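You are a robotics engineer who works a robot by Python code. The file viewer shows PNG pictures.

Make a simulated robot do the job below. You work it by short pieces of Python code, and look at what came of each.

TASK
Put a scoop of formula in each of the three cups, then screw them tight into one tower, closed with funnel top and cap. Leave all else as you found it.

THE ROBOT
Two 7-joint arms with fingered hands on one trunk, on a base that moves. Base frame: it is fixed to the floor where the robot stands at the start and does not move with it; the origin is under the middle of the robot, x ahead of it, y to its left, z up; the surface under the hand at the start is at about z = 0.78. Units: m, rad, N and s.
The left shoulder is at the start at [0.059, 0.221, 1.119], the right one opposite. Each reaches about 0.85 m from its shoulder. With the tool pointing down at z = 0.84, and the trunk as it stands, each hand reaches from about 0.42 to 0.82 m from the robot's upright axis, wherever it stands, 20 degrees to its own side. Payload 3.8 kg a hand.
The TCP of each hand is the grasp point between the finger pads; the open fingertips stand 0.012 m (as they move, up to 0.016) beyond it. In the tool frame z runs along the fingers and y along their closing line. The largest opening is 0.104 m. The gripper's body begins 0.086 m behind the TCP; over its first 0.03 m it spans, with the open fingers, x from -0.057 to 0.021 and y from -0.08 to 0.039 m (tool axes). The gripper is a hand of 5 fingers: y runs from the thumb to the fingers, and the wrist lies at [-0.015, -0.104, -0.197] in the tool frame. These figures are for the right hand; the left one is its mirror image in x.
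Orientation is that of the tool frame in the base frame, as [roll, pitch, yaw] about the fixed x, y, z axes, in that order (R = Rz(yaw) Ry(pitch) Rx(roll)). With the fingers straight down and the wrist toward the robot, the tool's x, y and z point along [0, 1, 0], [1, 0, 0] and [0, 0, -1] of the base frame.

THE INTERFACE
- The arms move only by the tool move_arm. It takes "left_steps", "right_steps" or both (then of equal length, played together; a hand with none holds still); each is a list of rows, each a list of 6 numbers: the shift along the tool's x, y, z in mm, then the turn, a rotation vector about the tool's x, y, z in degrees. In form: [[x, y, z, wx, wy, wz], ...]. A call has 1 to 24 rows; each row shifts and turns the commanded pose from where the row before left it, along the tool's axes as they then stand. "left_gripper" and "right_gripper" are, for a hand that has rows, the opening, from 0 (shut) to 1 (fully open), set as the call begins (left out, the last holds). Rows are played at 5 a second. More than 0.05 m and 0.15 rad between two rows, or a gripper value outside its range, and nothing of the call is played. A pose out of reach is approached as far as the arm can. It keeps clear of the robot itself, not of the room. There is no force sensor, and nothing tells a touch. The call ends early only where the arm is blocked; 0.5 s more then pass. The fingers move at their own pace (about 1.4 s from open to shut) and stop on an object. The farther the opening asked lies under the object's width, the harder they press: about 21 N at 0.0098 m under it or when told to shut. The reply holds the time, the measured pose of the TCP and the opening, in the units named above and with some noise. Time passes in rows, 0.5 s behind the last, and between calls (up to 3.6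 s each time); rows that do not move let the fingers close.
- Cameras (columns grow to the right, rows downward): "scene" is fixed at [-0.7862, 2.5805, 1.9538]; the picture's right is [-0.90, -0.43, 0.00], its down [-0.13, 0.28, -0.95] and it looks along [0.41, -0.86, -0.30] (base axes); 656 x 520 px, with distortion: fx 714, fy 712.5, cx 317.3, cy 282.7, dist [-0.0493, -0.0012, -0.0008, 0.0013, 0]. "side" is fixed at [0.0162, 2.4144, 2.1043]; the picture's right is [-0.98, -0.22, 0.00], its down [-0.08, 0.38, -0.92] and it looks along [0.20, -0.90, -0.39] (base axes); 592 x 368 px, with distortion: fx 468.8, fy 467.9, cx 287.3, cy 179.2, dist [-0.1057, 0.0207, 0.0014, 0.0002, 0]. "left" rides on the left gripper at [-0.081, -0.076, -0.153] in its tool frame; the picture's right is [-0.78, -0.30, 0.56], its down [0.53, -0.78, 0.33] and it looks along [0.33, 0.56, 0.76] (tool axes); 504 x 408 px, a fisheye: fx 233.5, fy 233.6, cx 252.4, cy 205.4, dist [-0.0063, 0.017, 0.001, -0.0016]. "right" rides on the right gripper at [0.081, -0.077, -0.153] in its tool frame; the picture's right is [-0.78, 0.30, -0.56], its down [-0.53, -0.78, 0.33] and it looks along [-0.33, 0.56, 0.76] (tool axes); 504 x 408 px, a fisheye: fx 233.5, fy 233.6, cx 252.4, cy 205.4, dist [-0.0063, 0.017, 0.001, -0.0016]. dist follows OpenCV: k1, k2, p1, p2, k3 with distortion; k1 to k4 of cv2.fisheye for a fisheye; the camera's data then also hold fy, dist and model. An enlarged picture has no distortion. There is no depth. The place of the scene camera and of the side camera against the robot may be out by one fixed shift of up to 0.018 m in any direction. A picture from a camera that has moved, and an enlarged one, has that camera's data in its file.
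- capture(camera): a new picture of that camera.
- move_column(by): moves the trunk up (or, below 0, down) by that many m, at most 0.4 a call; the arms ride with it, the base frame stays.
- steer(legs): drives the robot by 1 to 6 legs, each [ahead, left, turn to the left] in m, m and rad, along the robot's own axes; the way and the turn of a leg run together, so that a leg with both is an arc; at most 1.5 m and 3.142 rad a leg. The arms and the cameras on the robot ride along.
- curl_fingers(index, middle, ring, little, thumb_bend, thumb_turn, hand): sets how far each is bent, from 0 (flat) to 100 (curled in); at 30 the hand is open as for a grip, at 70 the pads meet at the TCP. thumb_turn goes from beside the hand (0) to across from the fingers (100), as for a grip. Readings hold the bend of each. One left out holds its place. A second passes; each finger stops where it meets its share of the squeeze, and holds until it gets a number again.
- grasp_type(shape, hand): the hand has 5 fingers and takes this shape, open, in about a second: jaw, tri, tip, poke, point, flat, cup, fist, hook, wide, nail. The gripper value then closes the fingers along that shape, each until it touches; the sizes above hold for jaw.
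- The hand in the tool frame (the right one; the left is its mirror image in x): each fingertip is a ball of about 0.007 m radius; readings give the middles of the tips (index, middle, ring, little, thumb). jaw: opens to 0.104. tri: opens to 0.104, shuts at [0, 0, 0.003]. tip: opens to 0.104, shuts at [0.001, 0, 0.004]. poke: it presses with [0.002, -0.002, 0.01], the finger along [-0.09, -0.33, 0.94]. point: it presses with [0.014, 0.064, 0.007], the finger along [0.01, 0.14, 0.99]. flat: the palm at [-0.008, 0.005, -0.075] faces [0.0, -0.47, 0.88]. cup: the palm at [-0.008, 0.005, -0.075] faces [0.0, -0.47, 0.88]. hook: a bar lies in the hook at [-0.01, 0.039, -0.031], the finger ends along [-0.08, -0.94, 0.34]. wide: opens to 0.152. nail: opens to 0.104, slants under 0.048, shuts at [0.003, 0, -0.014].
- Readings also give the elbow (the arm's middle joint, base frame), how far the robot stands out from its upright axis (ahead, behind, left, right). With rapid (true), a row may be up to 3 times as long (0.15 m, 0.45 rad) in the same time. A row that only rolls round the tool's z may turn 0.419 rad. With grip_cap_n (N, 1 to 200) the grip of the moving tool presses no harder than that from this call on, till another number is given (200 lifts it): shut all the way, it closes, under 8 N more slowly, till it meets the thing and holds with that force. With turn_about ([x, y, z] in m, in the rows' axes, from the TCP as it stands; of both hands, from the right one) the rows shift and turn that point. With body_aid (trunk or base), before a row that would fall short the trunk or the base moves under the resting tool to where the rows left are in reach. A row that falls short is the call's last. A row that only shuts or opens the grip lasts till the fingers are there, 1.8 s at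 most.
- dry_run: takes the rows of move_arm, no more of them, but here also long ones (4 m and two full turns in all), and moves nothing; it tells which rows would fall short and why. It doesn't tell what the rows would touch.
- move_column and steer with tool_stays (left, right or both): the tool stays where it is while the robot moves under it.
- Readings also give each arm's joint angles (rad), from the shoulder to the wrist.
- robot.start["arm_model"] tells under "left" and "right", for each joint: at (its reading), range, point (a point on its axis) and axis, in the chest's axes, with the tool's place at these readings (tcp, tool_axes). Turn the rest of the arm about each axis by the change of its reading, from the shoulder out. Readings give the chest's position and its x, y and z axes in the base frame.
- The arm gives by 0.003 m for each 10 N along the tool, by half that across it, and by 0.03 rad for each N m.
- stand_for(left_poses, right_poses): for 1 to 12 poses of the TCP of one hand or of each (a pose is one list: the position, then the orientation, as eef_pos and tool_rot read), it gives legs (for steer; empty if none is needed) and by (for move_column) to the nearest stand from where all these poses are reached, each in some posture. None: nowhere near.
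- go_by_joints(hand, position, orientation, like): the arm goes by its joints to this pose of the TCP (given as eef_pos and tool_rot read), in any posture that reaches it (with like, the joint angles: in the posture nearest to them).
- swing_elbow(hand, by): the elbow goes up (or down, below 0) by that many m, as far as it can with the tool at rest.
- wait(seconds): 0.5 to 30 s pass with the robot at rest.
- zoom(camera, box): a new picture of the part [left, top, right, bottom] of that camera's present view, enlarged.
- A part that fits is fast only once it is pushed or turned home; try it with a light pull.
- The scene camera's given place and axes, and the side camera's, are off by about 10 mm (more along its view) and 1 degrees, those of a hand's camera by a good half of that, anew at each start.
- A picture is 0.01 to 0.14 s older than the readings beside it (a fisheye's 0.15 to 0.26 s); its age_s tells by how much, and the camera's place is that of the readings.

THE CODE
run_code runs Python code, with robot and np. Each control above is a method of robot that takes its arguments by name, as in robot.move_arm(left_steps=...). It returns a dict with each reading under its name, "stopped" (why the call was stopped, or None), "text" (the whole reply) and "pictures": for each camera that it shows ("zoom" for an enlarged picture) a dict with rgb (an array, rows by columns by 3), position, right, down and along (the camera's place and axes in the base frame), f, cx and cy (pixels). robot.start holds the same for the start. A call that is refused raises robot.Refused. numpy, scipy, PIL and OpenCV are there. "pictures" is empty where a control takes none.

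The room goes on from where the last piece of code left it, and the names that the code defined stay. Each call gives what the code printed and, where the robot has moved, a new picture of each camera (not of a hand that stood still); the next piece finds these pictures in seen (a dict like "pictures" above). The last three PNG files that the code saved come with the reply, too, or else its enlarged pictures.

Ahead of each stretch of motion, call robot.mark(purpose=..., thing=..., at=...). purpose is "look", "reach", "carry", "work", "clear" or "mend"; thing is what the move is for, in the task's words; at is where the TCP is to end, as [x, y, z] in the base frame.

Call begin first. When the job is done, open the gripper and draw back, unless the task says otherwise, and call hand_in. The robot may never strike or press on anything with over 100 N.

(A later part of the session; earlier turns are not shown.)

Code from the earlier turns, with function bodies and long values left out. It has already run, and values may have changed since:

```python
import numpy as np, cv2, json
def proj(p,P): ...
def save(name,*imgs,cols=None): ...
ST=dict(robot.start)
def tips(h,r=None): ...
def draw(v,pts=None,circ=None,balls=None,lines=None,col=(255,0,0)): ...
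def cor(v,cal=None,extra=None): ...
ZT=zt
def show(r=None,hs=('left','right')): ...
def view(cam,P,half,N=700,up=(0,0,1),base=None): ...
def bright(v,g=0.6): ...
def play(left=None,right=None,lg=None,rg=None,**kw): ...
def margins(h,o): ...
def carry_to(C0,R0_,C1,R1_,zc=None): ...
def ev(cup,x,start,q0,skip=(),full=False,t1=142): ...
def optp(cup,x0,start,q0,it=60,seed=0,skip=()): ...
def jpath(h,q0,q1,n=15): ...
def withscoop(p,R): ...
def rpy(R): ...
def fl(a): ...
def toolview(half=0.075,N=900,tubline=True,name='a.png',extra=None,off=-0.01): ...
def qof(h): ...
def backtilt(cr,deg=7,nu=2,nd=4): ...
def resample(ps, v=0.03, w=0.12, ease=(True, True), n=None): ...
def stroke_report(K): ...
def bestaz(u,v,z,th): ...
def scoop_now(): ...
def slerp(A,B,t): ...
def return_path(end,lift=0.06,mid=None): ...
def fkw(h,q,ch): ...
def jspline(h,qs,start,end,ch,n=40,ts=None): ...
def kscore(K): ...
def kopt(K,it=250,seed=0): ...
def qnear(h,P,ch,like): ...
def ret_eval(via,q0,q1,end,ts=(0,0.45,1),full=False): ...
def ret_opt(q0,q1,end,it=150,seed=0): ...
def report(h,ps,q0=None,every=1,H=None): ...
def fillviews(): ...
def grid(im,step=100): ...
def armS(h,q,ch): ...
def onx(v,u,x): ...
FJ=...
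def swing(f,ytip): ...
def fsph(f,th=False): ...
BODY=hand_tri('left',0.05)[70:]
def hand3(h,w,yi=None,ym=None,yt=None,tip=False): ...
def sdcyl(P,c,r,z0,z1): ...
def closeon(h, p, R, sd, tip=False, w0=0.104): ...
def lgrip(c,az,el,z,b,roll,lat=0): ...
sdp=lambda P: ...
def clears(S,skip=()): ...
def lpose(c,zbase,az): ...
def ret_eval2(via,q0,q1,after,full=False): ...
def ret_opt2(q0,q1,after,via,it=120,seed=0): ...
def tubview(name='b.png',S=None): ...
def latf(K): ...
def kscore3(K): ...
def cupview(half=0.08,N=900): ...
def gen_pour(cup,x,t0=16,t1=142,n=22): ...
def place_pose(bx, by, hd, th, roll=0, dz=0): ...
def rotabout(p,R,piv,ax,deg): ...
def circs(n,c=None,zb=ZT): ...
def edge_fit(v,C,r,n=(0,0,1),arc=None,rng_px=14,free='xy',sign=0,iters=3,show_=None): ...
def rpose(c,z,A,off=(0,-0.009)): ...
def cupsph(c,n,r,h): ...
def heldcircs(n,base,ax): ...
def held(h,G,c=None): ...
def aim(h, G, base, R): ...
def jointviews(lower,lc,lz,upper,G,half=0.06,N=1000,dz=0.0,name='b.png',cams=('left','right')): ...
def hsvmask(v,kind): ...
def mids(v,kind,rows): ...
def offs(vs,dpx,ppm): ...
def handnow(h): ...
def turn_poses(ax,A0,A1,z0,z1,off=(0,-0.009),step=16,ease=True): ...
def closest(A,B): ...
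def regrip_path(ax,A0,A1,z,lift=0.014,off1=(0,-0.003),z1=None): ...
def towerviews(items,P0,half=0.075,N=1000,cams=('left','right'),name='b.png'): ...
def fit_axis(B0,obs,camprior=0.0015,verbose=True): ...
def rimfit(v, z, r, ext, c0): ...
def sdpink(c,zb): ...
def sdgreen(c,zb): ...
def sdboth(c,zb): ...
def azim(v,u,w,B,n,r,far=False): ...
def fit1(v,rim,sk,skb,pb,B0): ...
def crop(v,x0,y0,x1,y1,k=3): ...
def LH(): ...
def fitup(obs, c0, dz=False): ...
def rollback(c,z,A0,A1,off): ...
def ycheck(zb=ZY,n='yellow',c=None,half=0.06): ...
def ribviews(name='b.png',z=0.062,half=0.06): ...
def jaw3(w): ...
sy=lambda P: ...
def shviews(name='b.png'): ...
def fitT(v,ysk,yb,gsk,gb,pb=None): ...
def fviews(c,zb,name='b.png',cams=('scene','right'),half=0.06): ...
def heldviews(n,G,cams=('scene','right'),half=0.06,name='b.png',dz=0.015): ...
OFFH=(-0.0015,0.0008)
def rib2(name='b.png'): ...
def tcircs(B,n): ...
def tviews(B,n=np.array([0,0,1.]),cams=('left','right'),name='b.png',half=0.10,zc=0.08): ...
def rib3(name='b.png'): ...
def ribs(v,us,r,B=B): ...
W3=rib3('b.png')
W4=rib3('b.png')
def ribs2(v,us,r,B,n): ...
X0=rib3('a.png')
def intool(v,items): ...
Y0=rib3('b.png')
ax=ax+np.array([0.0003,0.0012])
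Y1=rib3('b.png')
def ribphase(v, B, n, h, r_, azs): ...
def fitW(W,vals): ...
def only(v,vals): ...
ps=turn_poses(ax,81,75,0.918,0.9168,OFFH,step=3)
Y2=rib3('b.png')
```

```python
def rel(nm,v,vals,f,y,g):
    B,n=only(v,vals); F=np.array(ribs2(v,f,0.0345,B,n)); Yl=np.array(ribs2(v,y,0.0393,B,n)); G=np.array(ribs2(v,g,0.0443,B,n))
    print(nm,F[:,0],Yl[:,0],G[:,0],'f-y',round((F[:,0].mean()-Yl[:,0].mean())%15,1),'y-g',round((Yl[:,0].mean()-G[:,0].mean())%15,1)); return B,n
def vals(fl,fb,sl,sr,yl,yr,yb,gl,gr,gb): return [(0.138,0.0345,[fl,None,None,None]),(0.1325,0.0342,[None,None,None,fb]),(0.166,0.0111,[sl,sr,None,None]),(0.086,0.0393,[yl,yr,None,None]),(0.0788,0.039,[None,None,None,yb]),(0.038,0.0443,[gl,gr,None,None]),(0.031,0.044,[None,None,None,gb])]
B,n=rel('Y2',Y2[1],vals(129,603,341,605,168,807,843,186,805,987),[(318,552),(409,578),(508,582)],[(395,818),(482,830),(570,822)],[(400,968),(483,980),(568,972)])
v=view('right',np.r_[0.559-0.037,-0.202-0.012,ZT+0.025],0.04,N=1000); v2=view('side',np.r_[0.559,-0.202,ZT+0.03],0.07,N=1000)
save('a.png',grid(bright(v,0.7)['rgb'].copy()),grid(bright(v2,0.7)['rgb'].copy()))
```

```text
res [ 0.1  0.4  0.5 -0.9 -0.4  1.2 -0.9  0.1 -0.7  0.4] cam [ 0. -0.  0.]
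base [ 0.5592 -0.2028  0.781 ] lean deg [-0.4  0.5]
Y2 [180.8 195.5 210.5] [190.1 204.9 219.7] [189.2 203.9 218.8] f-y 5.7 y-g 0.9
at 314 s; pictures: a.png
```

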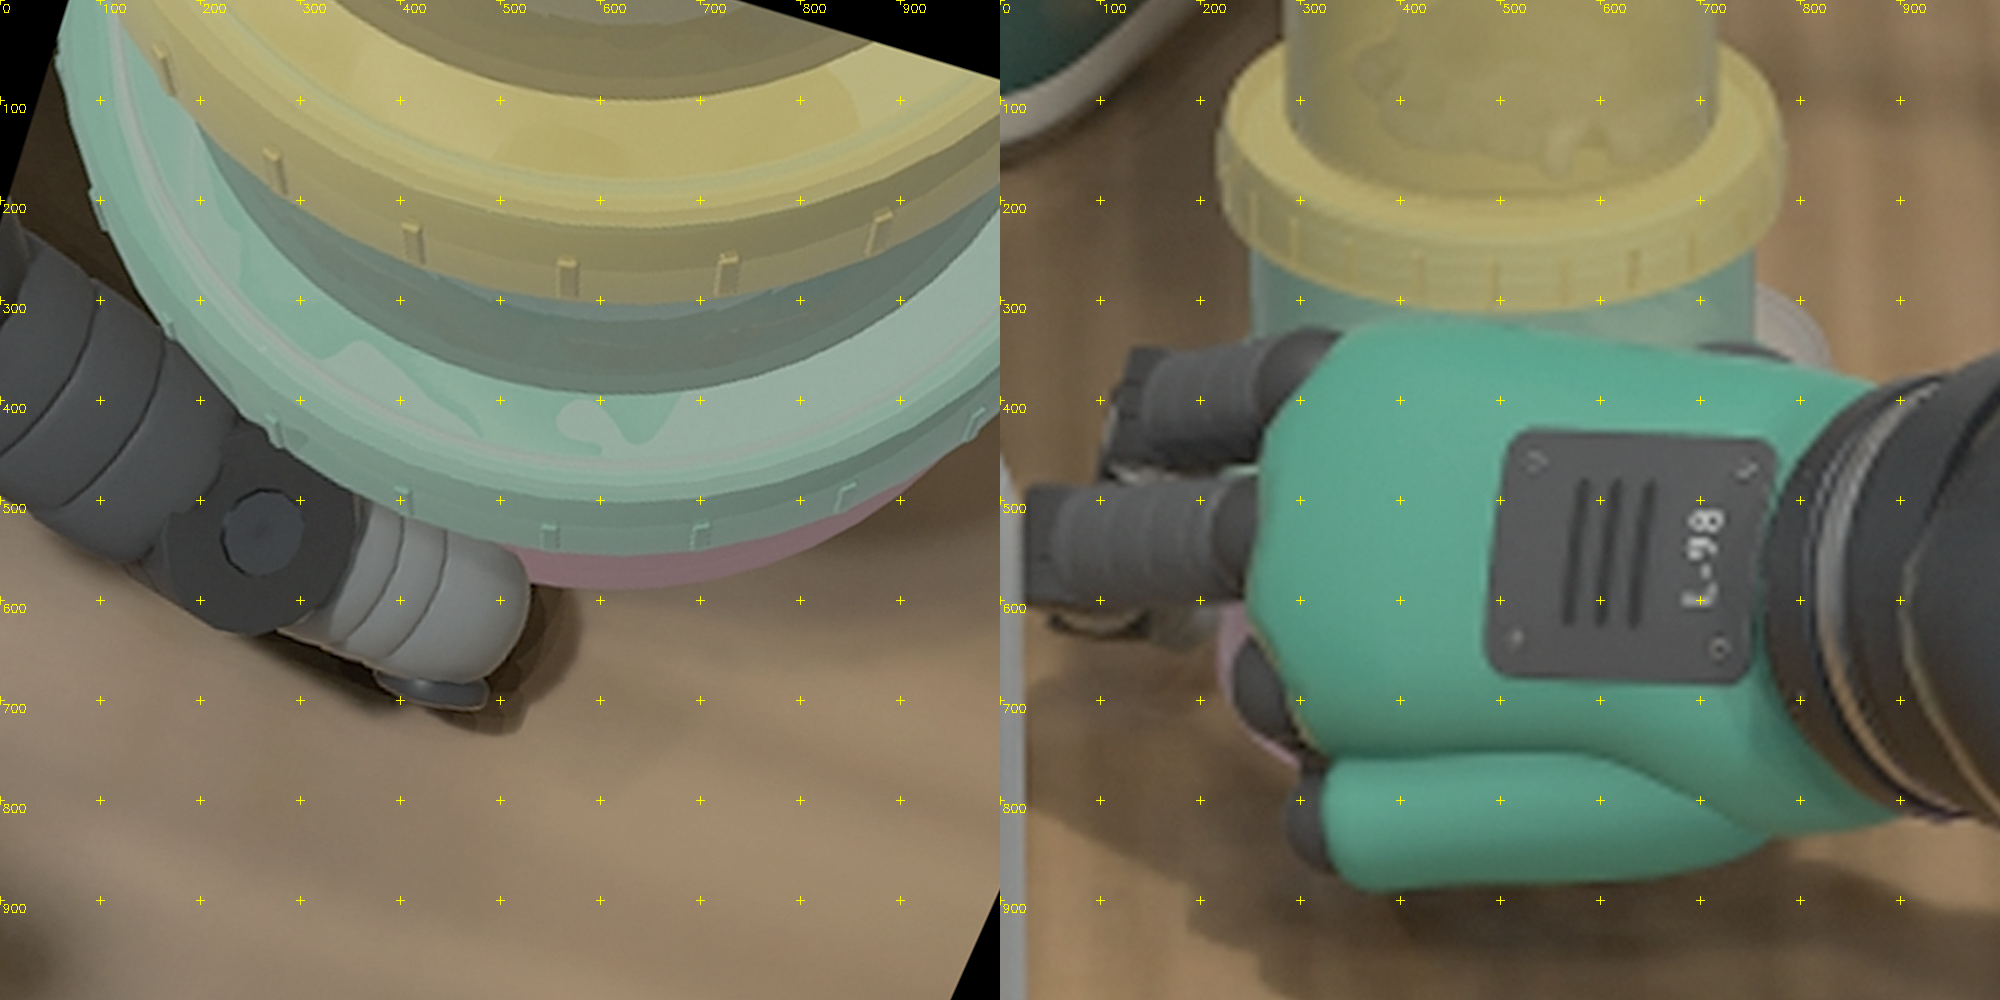

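```python
ps=turn_poses(ax,75,69,0.9168,0.9168,OFFH,step=3)
robot.mark(purpose='work',thing='cups (screw tight)',at=[float(x) for x in ps[-1][0]])
r=play(right=ps); show()
print(np.array(ST['right_fingertips'])); print(tips('left'))
Y3=rib3('b.png')
```

```text
t 315.0 stopped None chest [0.0963, -0.2101, 1.2319]
left [ 0.5619 -0.2009  0.8001] err mm [-1.2 -1.9 -1.4] deg [ 0.3  0.7 -1.5] w 0.079 bend [41.0, 44.0, 100.0, 100.0, 37.0, 99.0] q [0.218, 0.674, -0.92, 1.742, -0.597, -0.271, 2.3] elbow [0.1977, 0.1732, 0.992]
right [ 0.5536 -0.1986  0.9191] err mm [-2.9 -2.   2.3] deg [0.1 0.  1.9] w 0.0561 bend [49.0, 47.0, 100.0, 100.0, 48.0, 100.0] q [1.515, 0.616, -1.754, 1.775, 1.494, -0.7, -0.113] elbow [0.3827, -0.5836, 1.1941]
[[ 0.0094  0.0343  0.0033]
 [-0.0078  0.0373  0.0032]
 [-0.0248 -0.0041 -0.0658]
 [-0.0374 -0.006  -0.0717]
 [-0.0011 -0.0396  0.0028]]
[[ 0.6052 -0.2017  0.8121]
 [ 0.602  -0.1914  0.7947]
 [ 0.5416 -0.1345  0.8152]
 [ 0.5403 -0.124   0.8079]
 [ 0.5149 -0.2109  0.7907]]
at 315 s; pictures: scene, right, side, b.png
```

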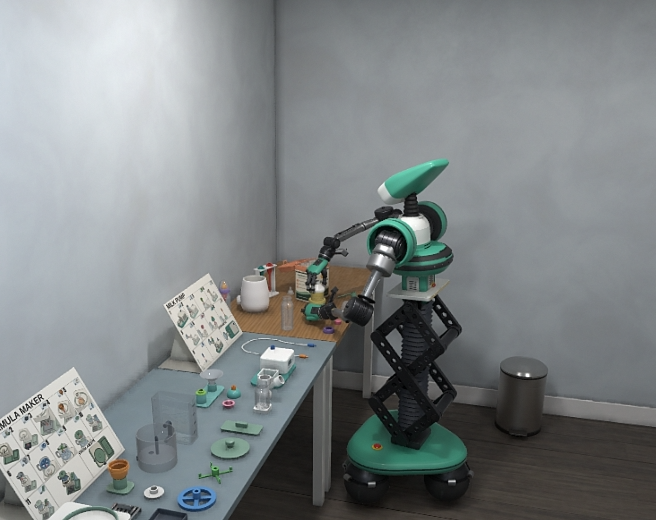

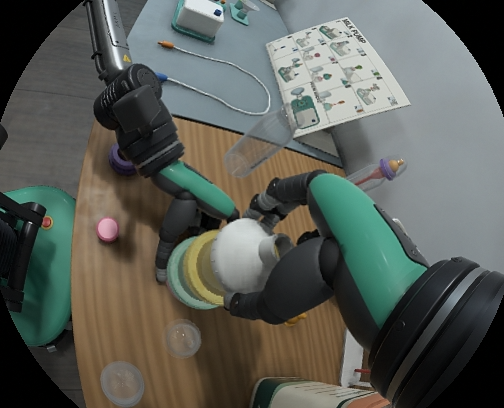

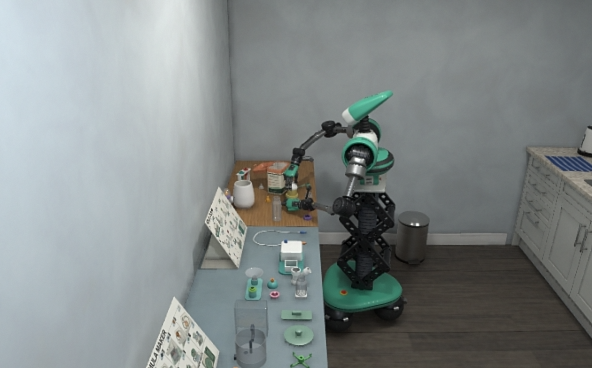

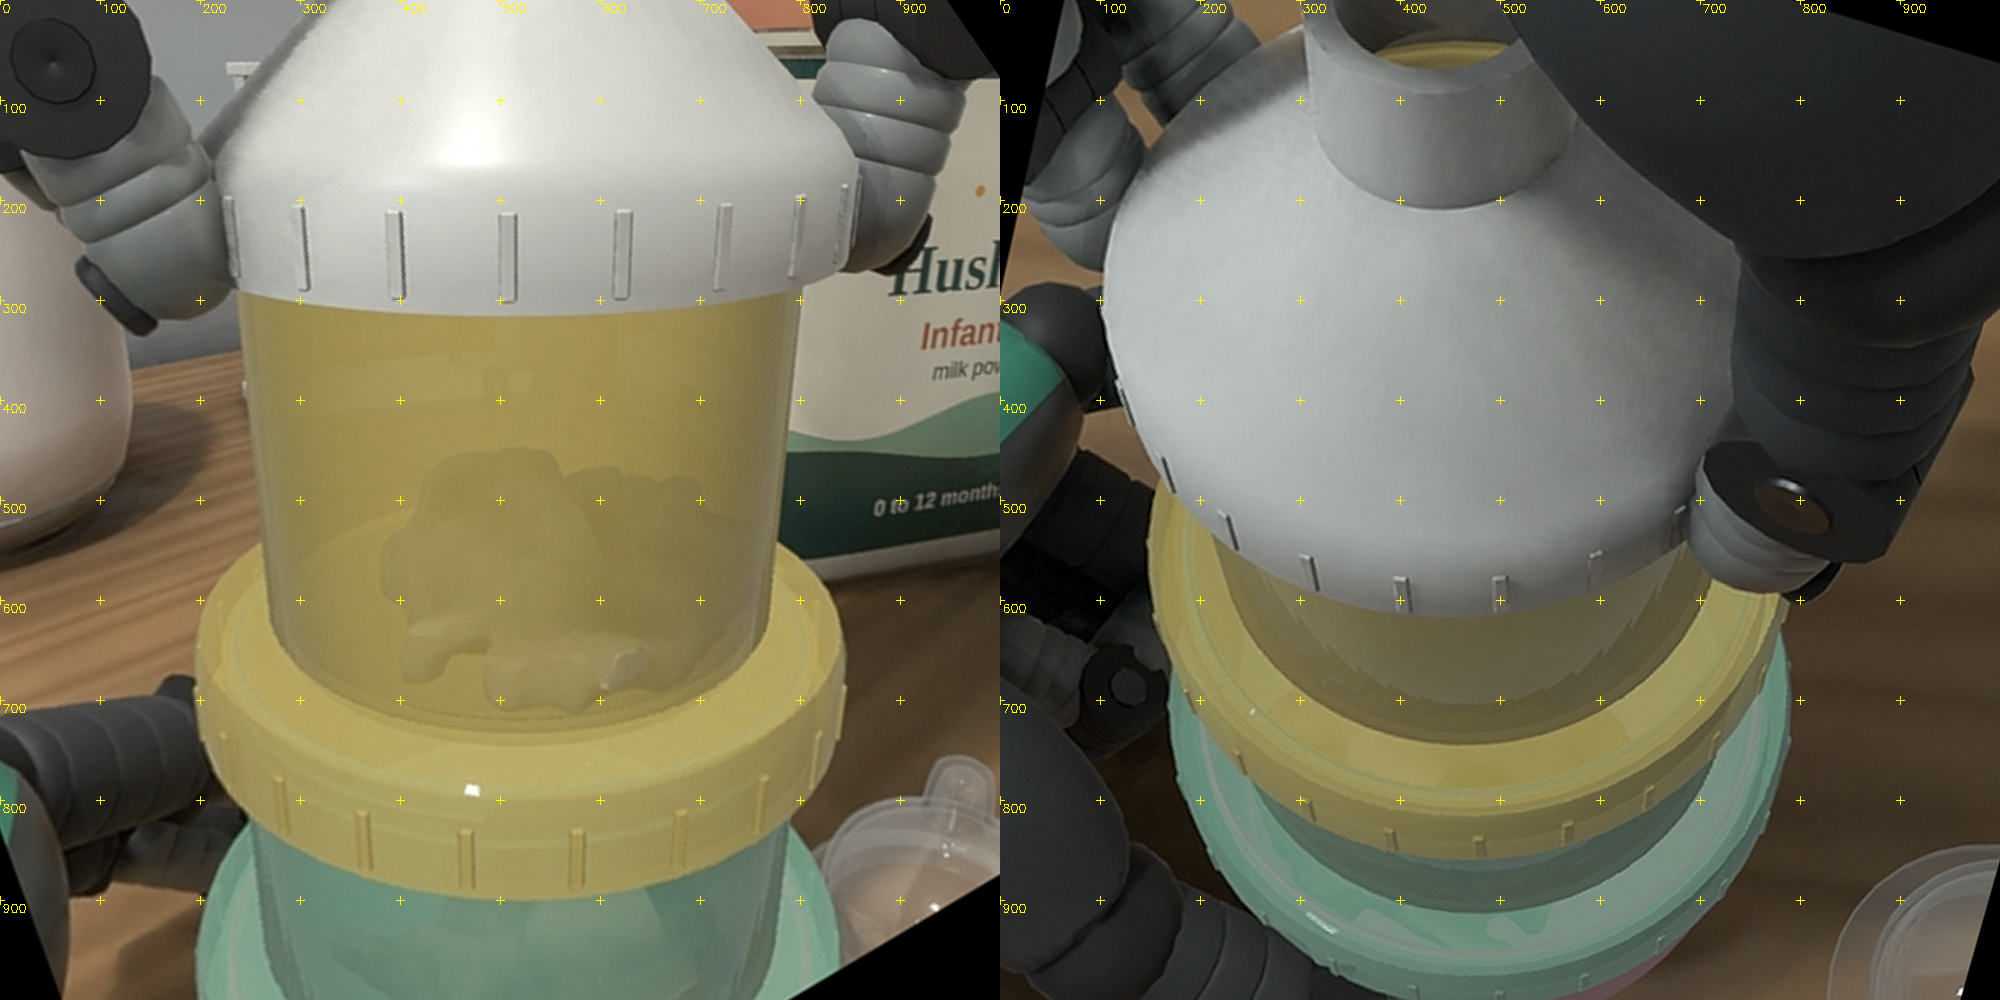

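```python
B,n=rel('Y3',Y3[1],vals(103,617,311,576,147,None,860,169,792,None),[(311,572),(402,594),(500,594)],[(391,840),(481,848),(568,833)],[(413,992),(500,996),(584,981)])
v=view('right',np.r_[0.559-0.037,-0.202-0.012,ZT+0.025],0.04,N=1000); v2=view('left',np.r_[0.559-0.035,-0.202-0.02,ZT+0.025],0.035,N=1000)
save('a.png',grid(bright(v,0.7)['rgb'].copy()),grid(bright(v2,0.7)['rgb'].copy()))
```

```text
res [-0.1  0.1  0.7 -0.5 -0.4 -0.1  0.   0.2] cam [-0.  0.  0.]
base [ 0.5548 -0.2019  0.7821] lean deg [0.3 0.9]
Y3 [176.9 191.1 205.8] [185.6 200.5 215. ] [187.3 202.2 216.7] f-y 5.9 y-g 13.3
at 315 s; pictures: a.png
```

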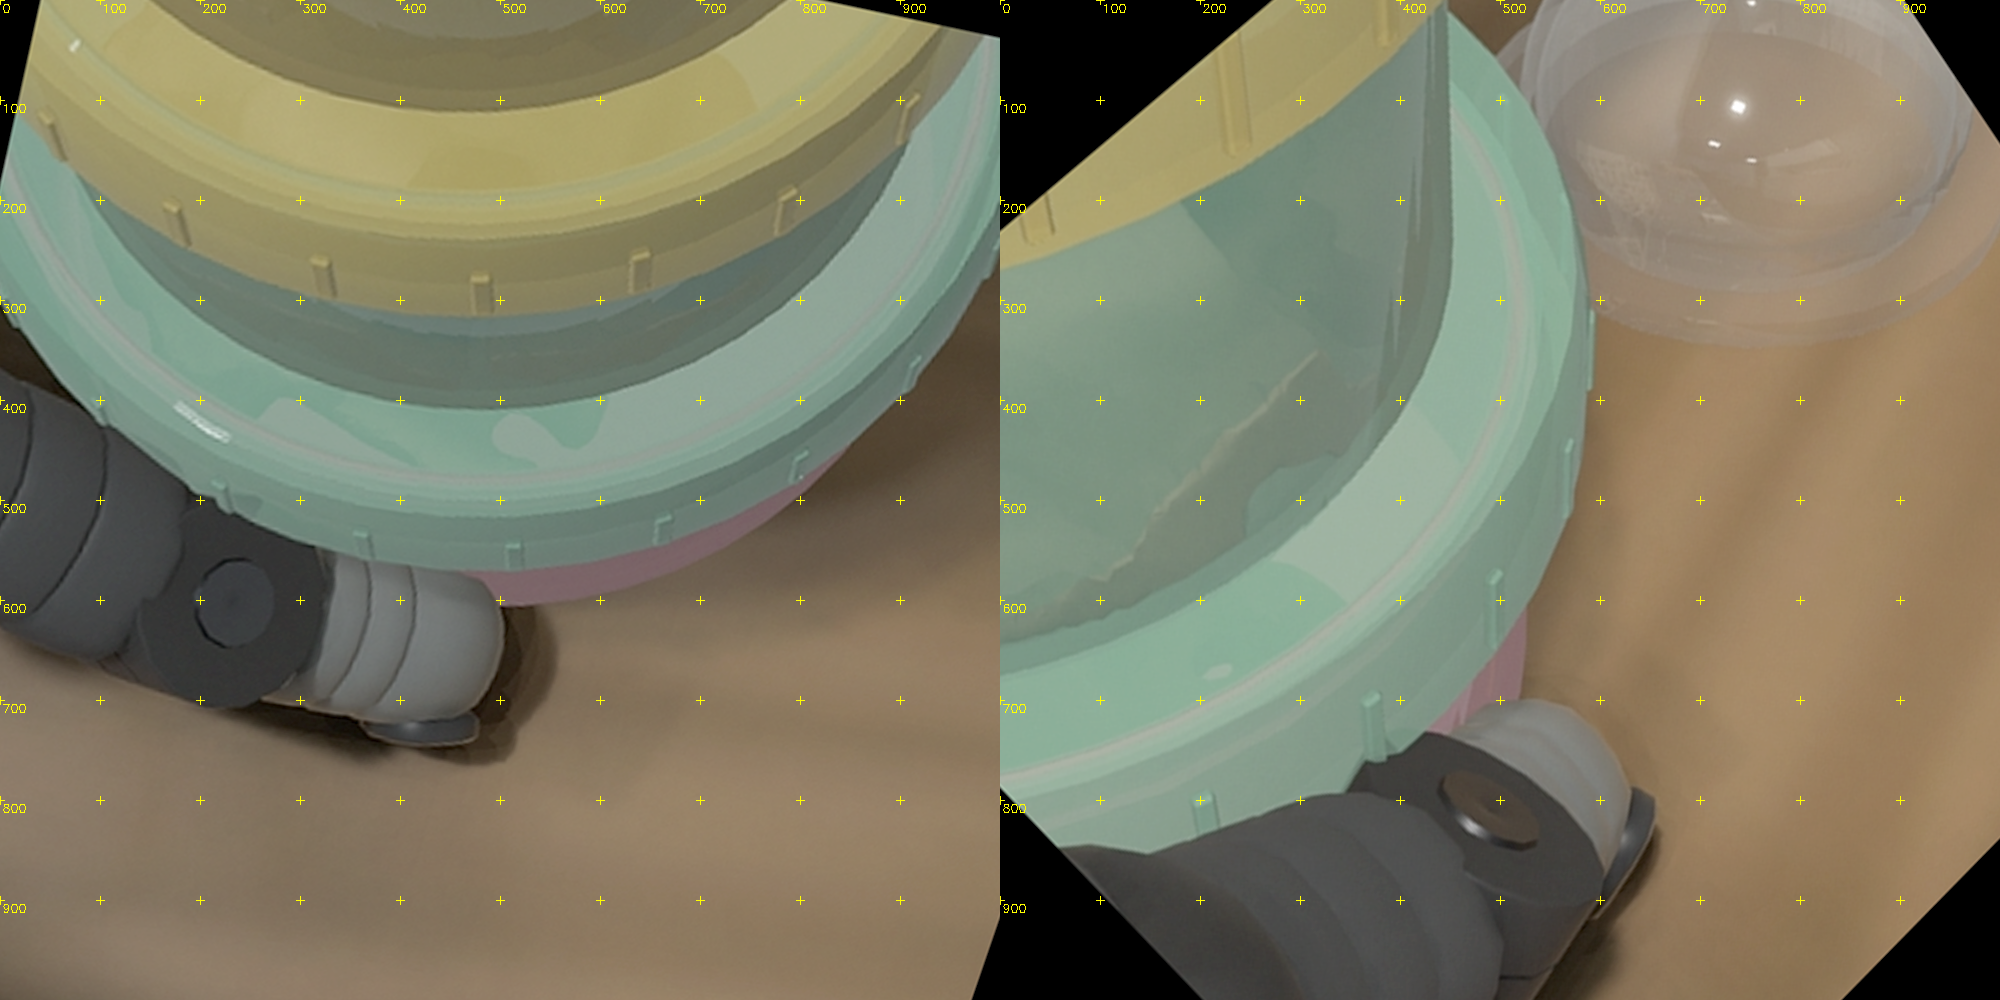

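```python
ps=turn_poses(ax,69,63,0.9168,0.9168,OFFH,step=3)
robot.mark(purpose='work',thing='cups (screw tight)',at=[float(x) for x in ps[-1][0]])
r=play(right=ps); show()
print(np.array(ST['right_fingertips'])); print(tips('left'))
def rib4(name='b.png'):
    vs=[view('left',np.r_[0.559,-0.202,ZT+0.10],0.062,N=1000),view('right',np.r_[0.559,-0.202,ZT+0.075],0.064,N=1000)]
    save(name,*[grid(bright(v,0.9)['rgb'].copy()) for v in vs]); return vs
Y4=rib4('b.png')
```

```text
t 316.1 stopped None chest [0.0964, -0.2103, 1.2308]
left [ 0.562  -0.2004  0.8   ] err mm [-1.1 -1.4 -1.5] deg [ 0.1  1.1 -1.1] w 0.0754 bend [41.0, 45.0, 100.0, 100.0, 39.0, 100.0] q [0.222, 0.679, -0.923, 1.749, -0.585, -0.281, 2.3] elbow [0.2014, 0.1766, 0.9908]
right [ 0.5552 -0.1998  0.9189] err mm [-1.3 -3.4  2.1] deg [-0.  -0.1  1.6] w 0.0566 bend [50.0, 48.0, 100.0, 100.0, 48.0, 98.0] q [1.548, 0.621, -1.791, 1.819, 1.36, -0.682, 0.112] elbow [0.3825, -0.5841, 1.2]
[[ 0.0085  0.033   0.0035]
 [-0.0093  0.0348  0.004 ]
 [-0.0248 -0.0041 -0.0658]
 [-0.0374 -0.006  -0.0717]
 [ 0.0029 -0.0402  0.0031]]
[[ 0.6059 -0.2     0.8105]
 [ 0.6018 -0.1906  0.796 ]
 [ 0.5413 -0.1341  0.8151]
 [ 0.54   -0.1236  0.8077]
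 [ 0.516  -0.2111  0.7898]]
at 316 s; pictures: scene, right, left, side, b.png
```

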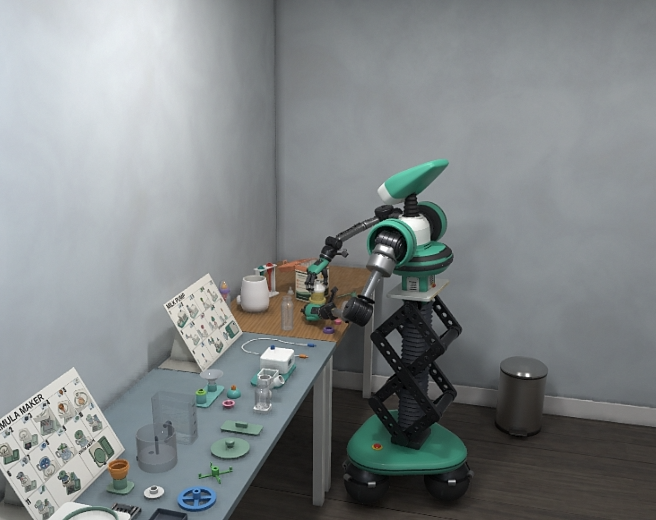

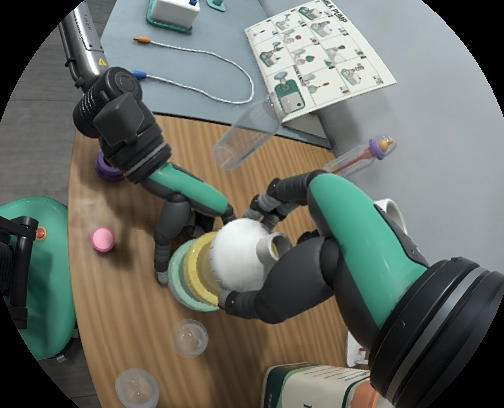

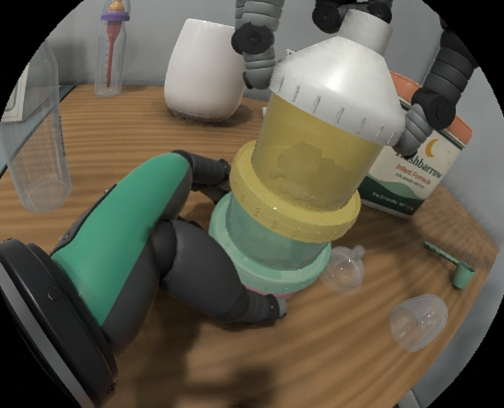

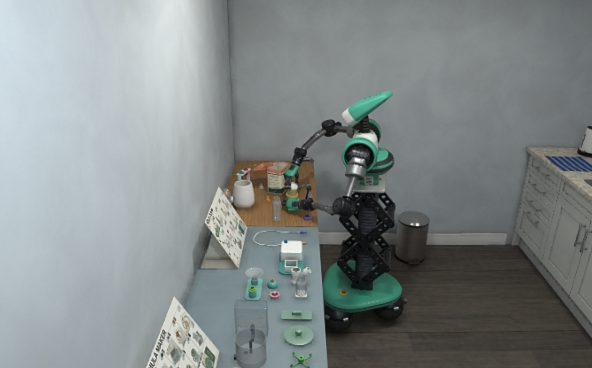

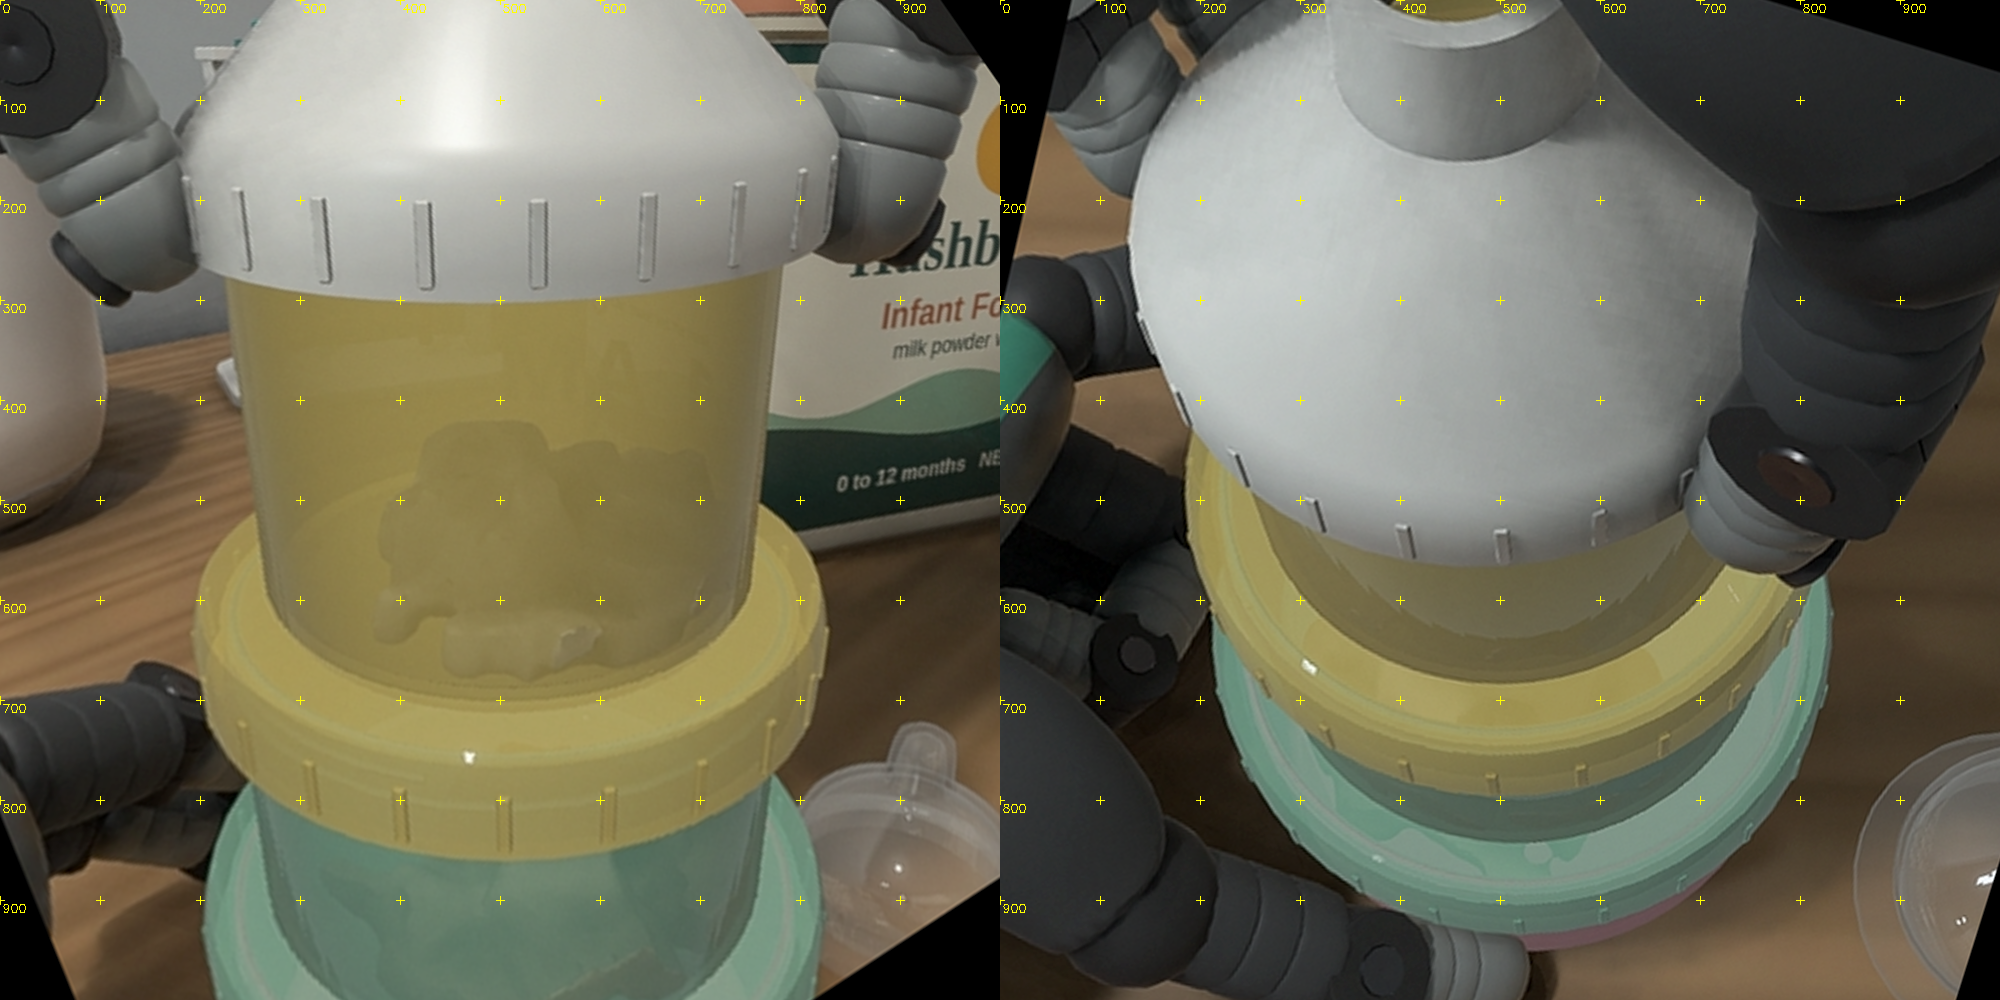

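```python
B,n=rel('Y4',Y4[1],vals(129,567,336,598,185,None,797,210,833,934),[(315,515),(406,541),(502,546)],[(406,771),(493,783),(582,775)],[(437,916),(520,926),(605,916)])
vs=[view(c,np.r_[0.559,-0.204,ZT+0.09],0.11,N=1000) for c in ('scene','side','left','right')]
save('a.png',*[grid(bright(v,0.85)['rgb'].copy()) for v in vs[:2]])
save('b.png',*[grid(bright(v,0.85)['rgb'].copy()) for v in vs[2:]])
```

```text
res [ 0.2  0.4 -0.1  0.3 -0.8 -0.8  0.5 -0.1  0.4] cam [ 0. -0.  0.]
base [ 0.5594 -0.2065  0.7835] lean deg [-1.9  2. ]
Y4 [167.3 181.9 196.3] [176.3 191.  205.8] [178.6 193.1 208. ] f-y 5.8 y-g 12.8
at 316 s; pictures: a.png, b.png
```

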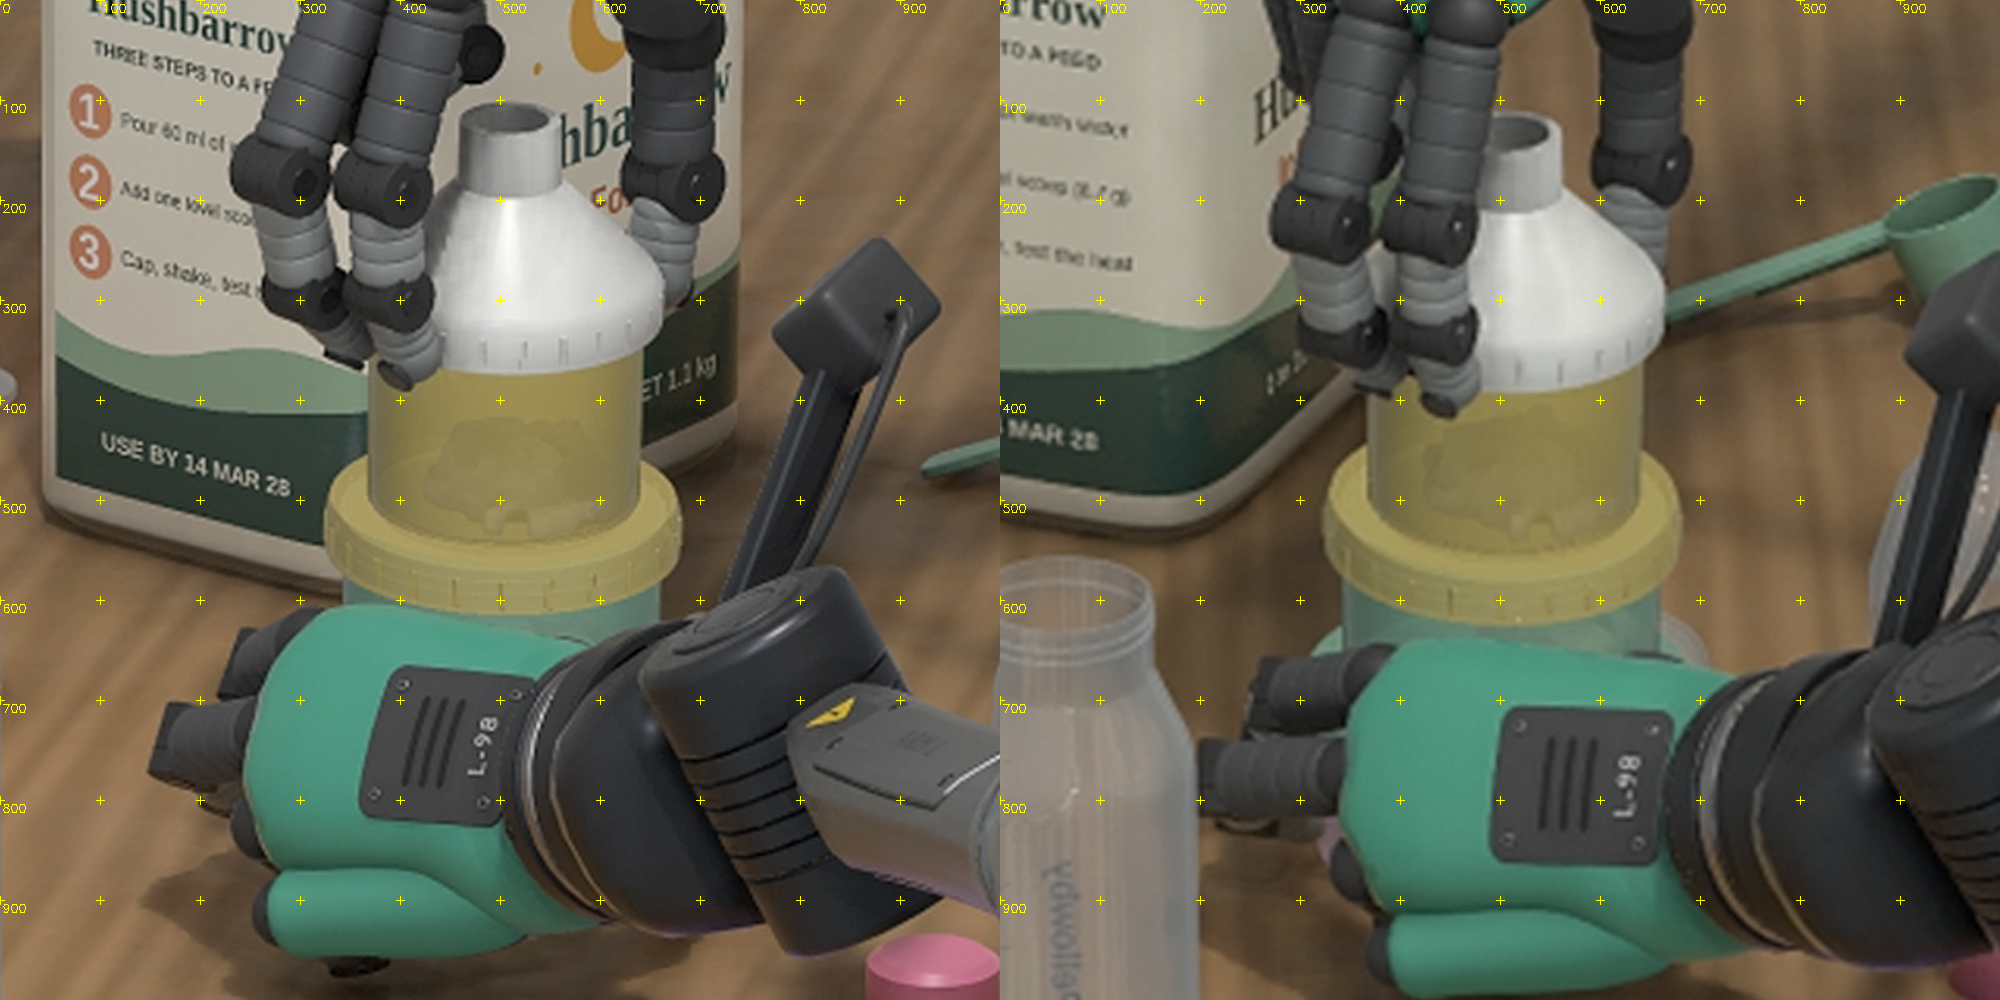

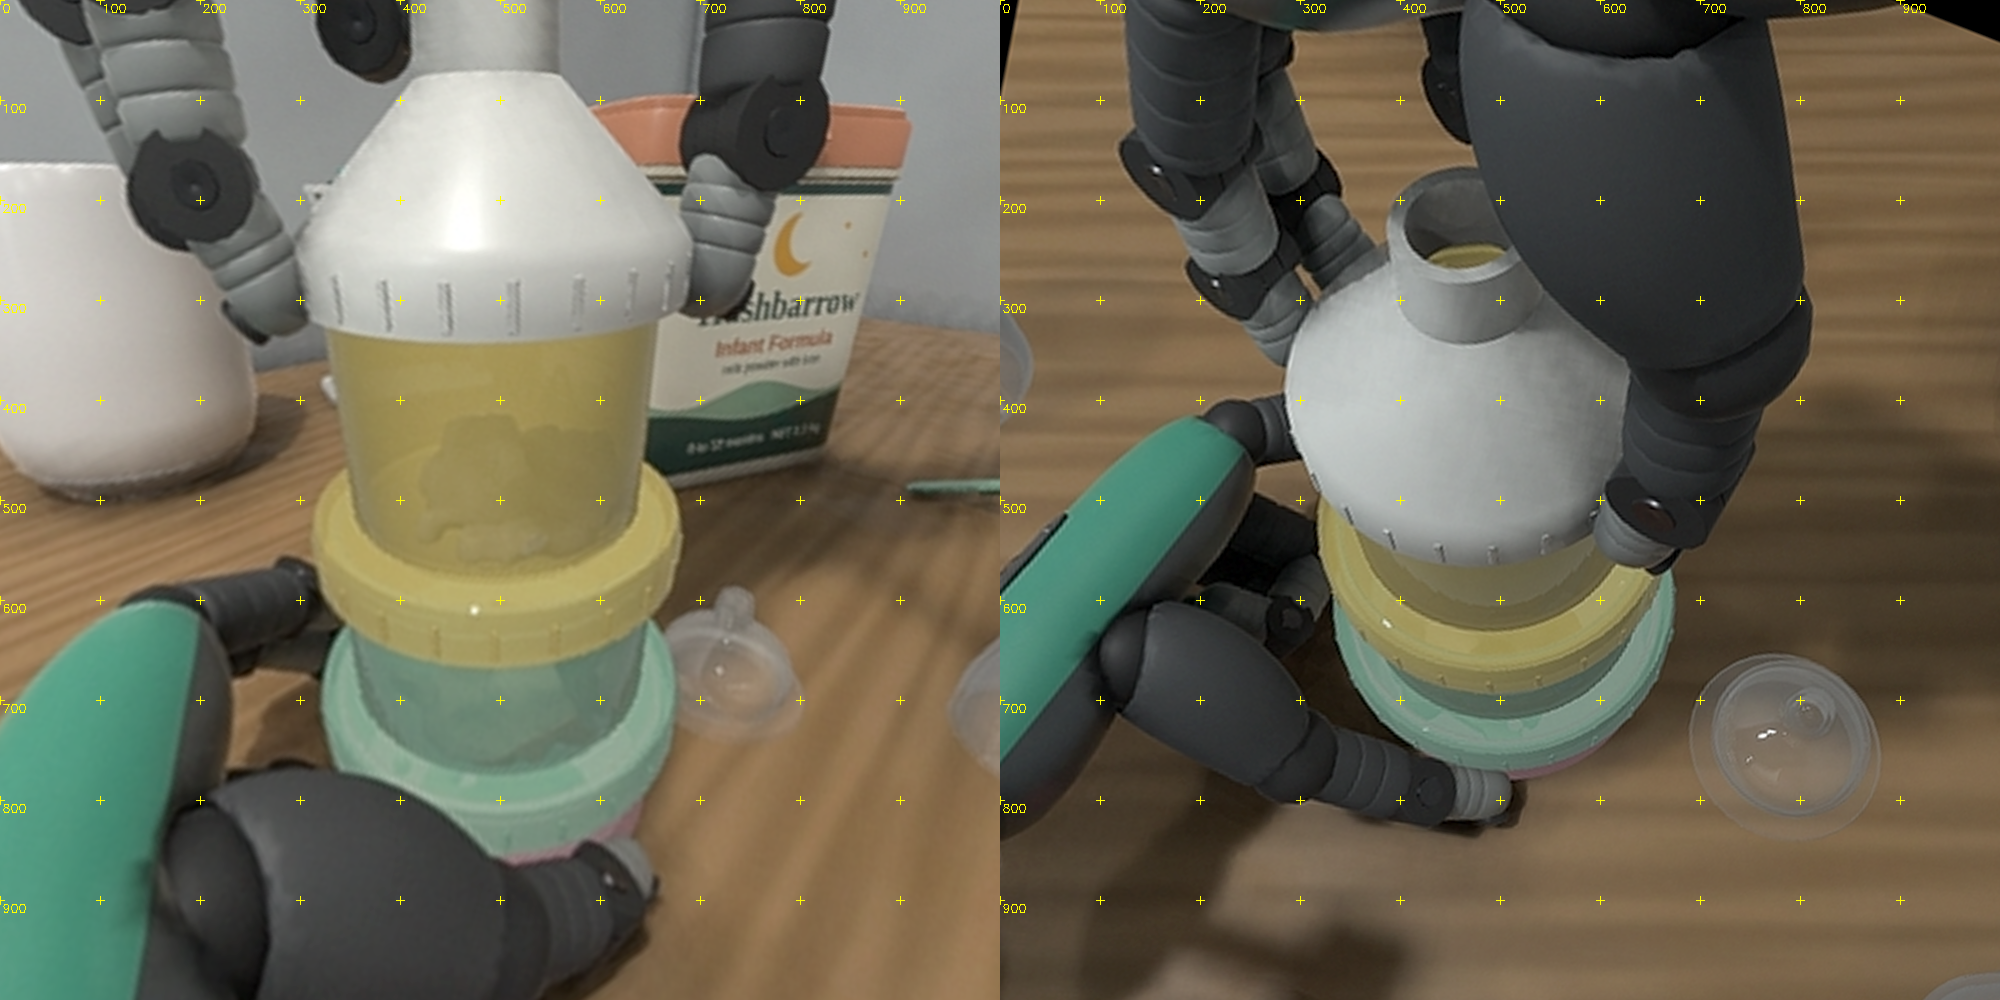

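```python
print(FJ); print(len(BODY))
PROF=np.array([(0,0),(0.0381,0),(0.0405,0.031),(0.044,0.031),(0.044,0.040),(0.042,0.043),(0.0335,0.043),(0.0358,0.0788),(0.039,0.0788),(0.039,0.088),(0.037,0.091),(0.029,0.091),(0.0308,0.1325),(0.0342,0.1325),(0.0342,0.142),(0.0111,0.164),(0.0111,0.178),(0,0.178)])
def sdtower(P,c,z0=None):
    z0=ZT if z0 is None else z0
    Q=np.c_[np.linalg.norm(P[:,:2]-np.array(c)[:2],axis=1),P[:,2]-z0]; a=PROF[:-1]; b=PROF[1:]
    t=np.clip(((Q[:,None]-a)*(b-a)).sum(2)/((b-a)**2).sum(1),0,1); d=np.linalg.norm(Q[:,None]-(a+t[...,None]*(b-a)),axis=2).min(1)
    rr=np.interp(Q[:,1],PROF[1:-1,1]+np.arange(len(PROF)-2)*1e-7,PROF[1:-1,0],left=-1,right=-1)
    return np.where(Q[:,0]<rr,-d,d)
S=LH(); print(len(S))
vv=[view(c,np.r_[0.56,-0.16,ZT+0.04],0.09,N=1000) for c in ('side','right')]
save('a.png',*[grid(draw(cor(bright(v,0.8)),balls=[(s[:3],s[3]) for s in S[:len(S)-len(BODY)]])) for v in vv])
S0=hand3('left',0.08); print(np.round(S0[:len(S0)-len(BODY)]*1e3).astype(int).tolist()); print(np.round(np.array(BODY)*1e3).astype(int).tolist())
```

```text
{'ix': [(-0.012, 0.03, -0.081), (-0.011, 0.0425, -0.038), (-0.01, 0.0407, -0.012), (-0.0093, 0.0332, 0.0055)], 'mid': [(0.01, 0.034, -0.081), (0.009, 0.056, -0.038), (0.009, 0.0474, -0.009), (0.0081, 0.0329, 0.0048)], 'ring': [(0.029, 0.031, -0.081), (0.028, 0.025, -0.037), (0.026, -0.002, -0.041), (0.025, -0.007, -0.0553)], 'lit': [(0.047, 0.022, -0.081), (0.045, 0.018, -0.045), (0.04, -0.004, -0.047), (0.037, -0.0087, -0.062)], 'th': [(-0.004, -0.028, -0.092), (-0.003, -0.0405, -0.053), (-0.001, -0.041, -0.019), (0, -0.0343, 0.0024)]}
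32
102
[[-12, 30, -81, 9], [-12, 34, -73, 9], [-12, 38, -65, 9], [-11, 42, -57, 9], [-11, 45, -49, 9], [-11, 49, -41, 8], [-11, 49, -41, 9], [-11, 50, -32, 9], [-10, 51, -23, 9], [-10, 52, -15, 8], [-10, 52, -15, 8], [-10, 50, -8, 8], [-10, 49, -2, 8], [-9, 47, 4, 7], [10, 34, -81, 9], [10, 40, -73, 9], [10, 46, -65, 9], [9, 51, -58, 9], [9, 57, -50, 9], [9, 63, -42, 8], [9, 63, -42, 9], [9, 62, -32, 9], [9, 60, -22, 9], [9, 59, -12, 8], [9, 59, -12, 8], [9, 55, -7, 8], [8, 51, -2, 8], [8, 47, 4, 7], [29, 31, -81, 9], [29, 30, -72, 9], [29, 29, -63, 9], [28, 27, -55, 9], [28, 26, -46, 9], [28, 25, -37, 8], [28, 25, -37, 9], [27, 16, -38, 9], [27, 7, -40, 9], [26, -2, -41, 8], [26, -2, -41, 8], [26, -4, -46, 8], [25, -5, -51, 8], [25, -7, -55, 7], [47, 22, -81, 9], [47, 21, -74, 9], [46, 20, -67, 9], [46, 20, -59, 9], [45, 19, -52, 9], [45, 18, -45, 8], [45, 18, -45, 9], [43, 11, -46, 9], [42, 3, -46, 9], [40, -4, -47, 8], [40, -4, -47, 8], [39, -6, -52, 8], [38, -7, -57, 8], [37, -9, -62, 7], [-4, -28, -92, 15], [-4, -32, -85, 14], [-4, -35, -77, 14], [-3, -39, -70, 13], [-3, -42, -63, 13], [-3, -46, -55, 12], [-3, -46, -55, 10], [-2, -48, -44, 10], [-2, -50, -33, 10], [-1, -52, -22, 10], [-1, -52, -22, 10], [-1, -50, -14, 9], [0, -49, -7, 8], [0, -48, 0, 8]]
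[[-9, 26, -86, 15], [-7, 13, -92, 15], [-6, 0, -99, 15], [-4, -14, -105, 16], [-3, -27, -112, 16], [-1, -40, -118, 16], [8, 26, -86, 15], [9, 13, -92, 15], [9, 0, -99, 15], [10, -14, -105, 16], [10, -27, -112, 16], [11, -40, -118, 16], [26, 26, -86, 15], [25, 13, -92, 15], [25, 0, -99, 15], [24, -14, -105, 16], [24, -27, -112, 16], [23, -40, -118, 16], [43, 26, -86, 15], [41, 13, -92, 15], [40, 0, -99, 15], [38, -14, -105, 16], [37, -27, -112, 16], [35, -40, -118, 16], [15, -58, -136, 35], [15, -69, -151, 36], [15, -80, -165, 36], [15, -104, -197, 45], [-85, -84, -163, 24], [-20, -85, -170, 12], [-45, -85, -170, 12], [-70, -85, -170, 12]]
at 316 s; pictures: a.png
```

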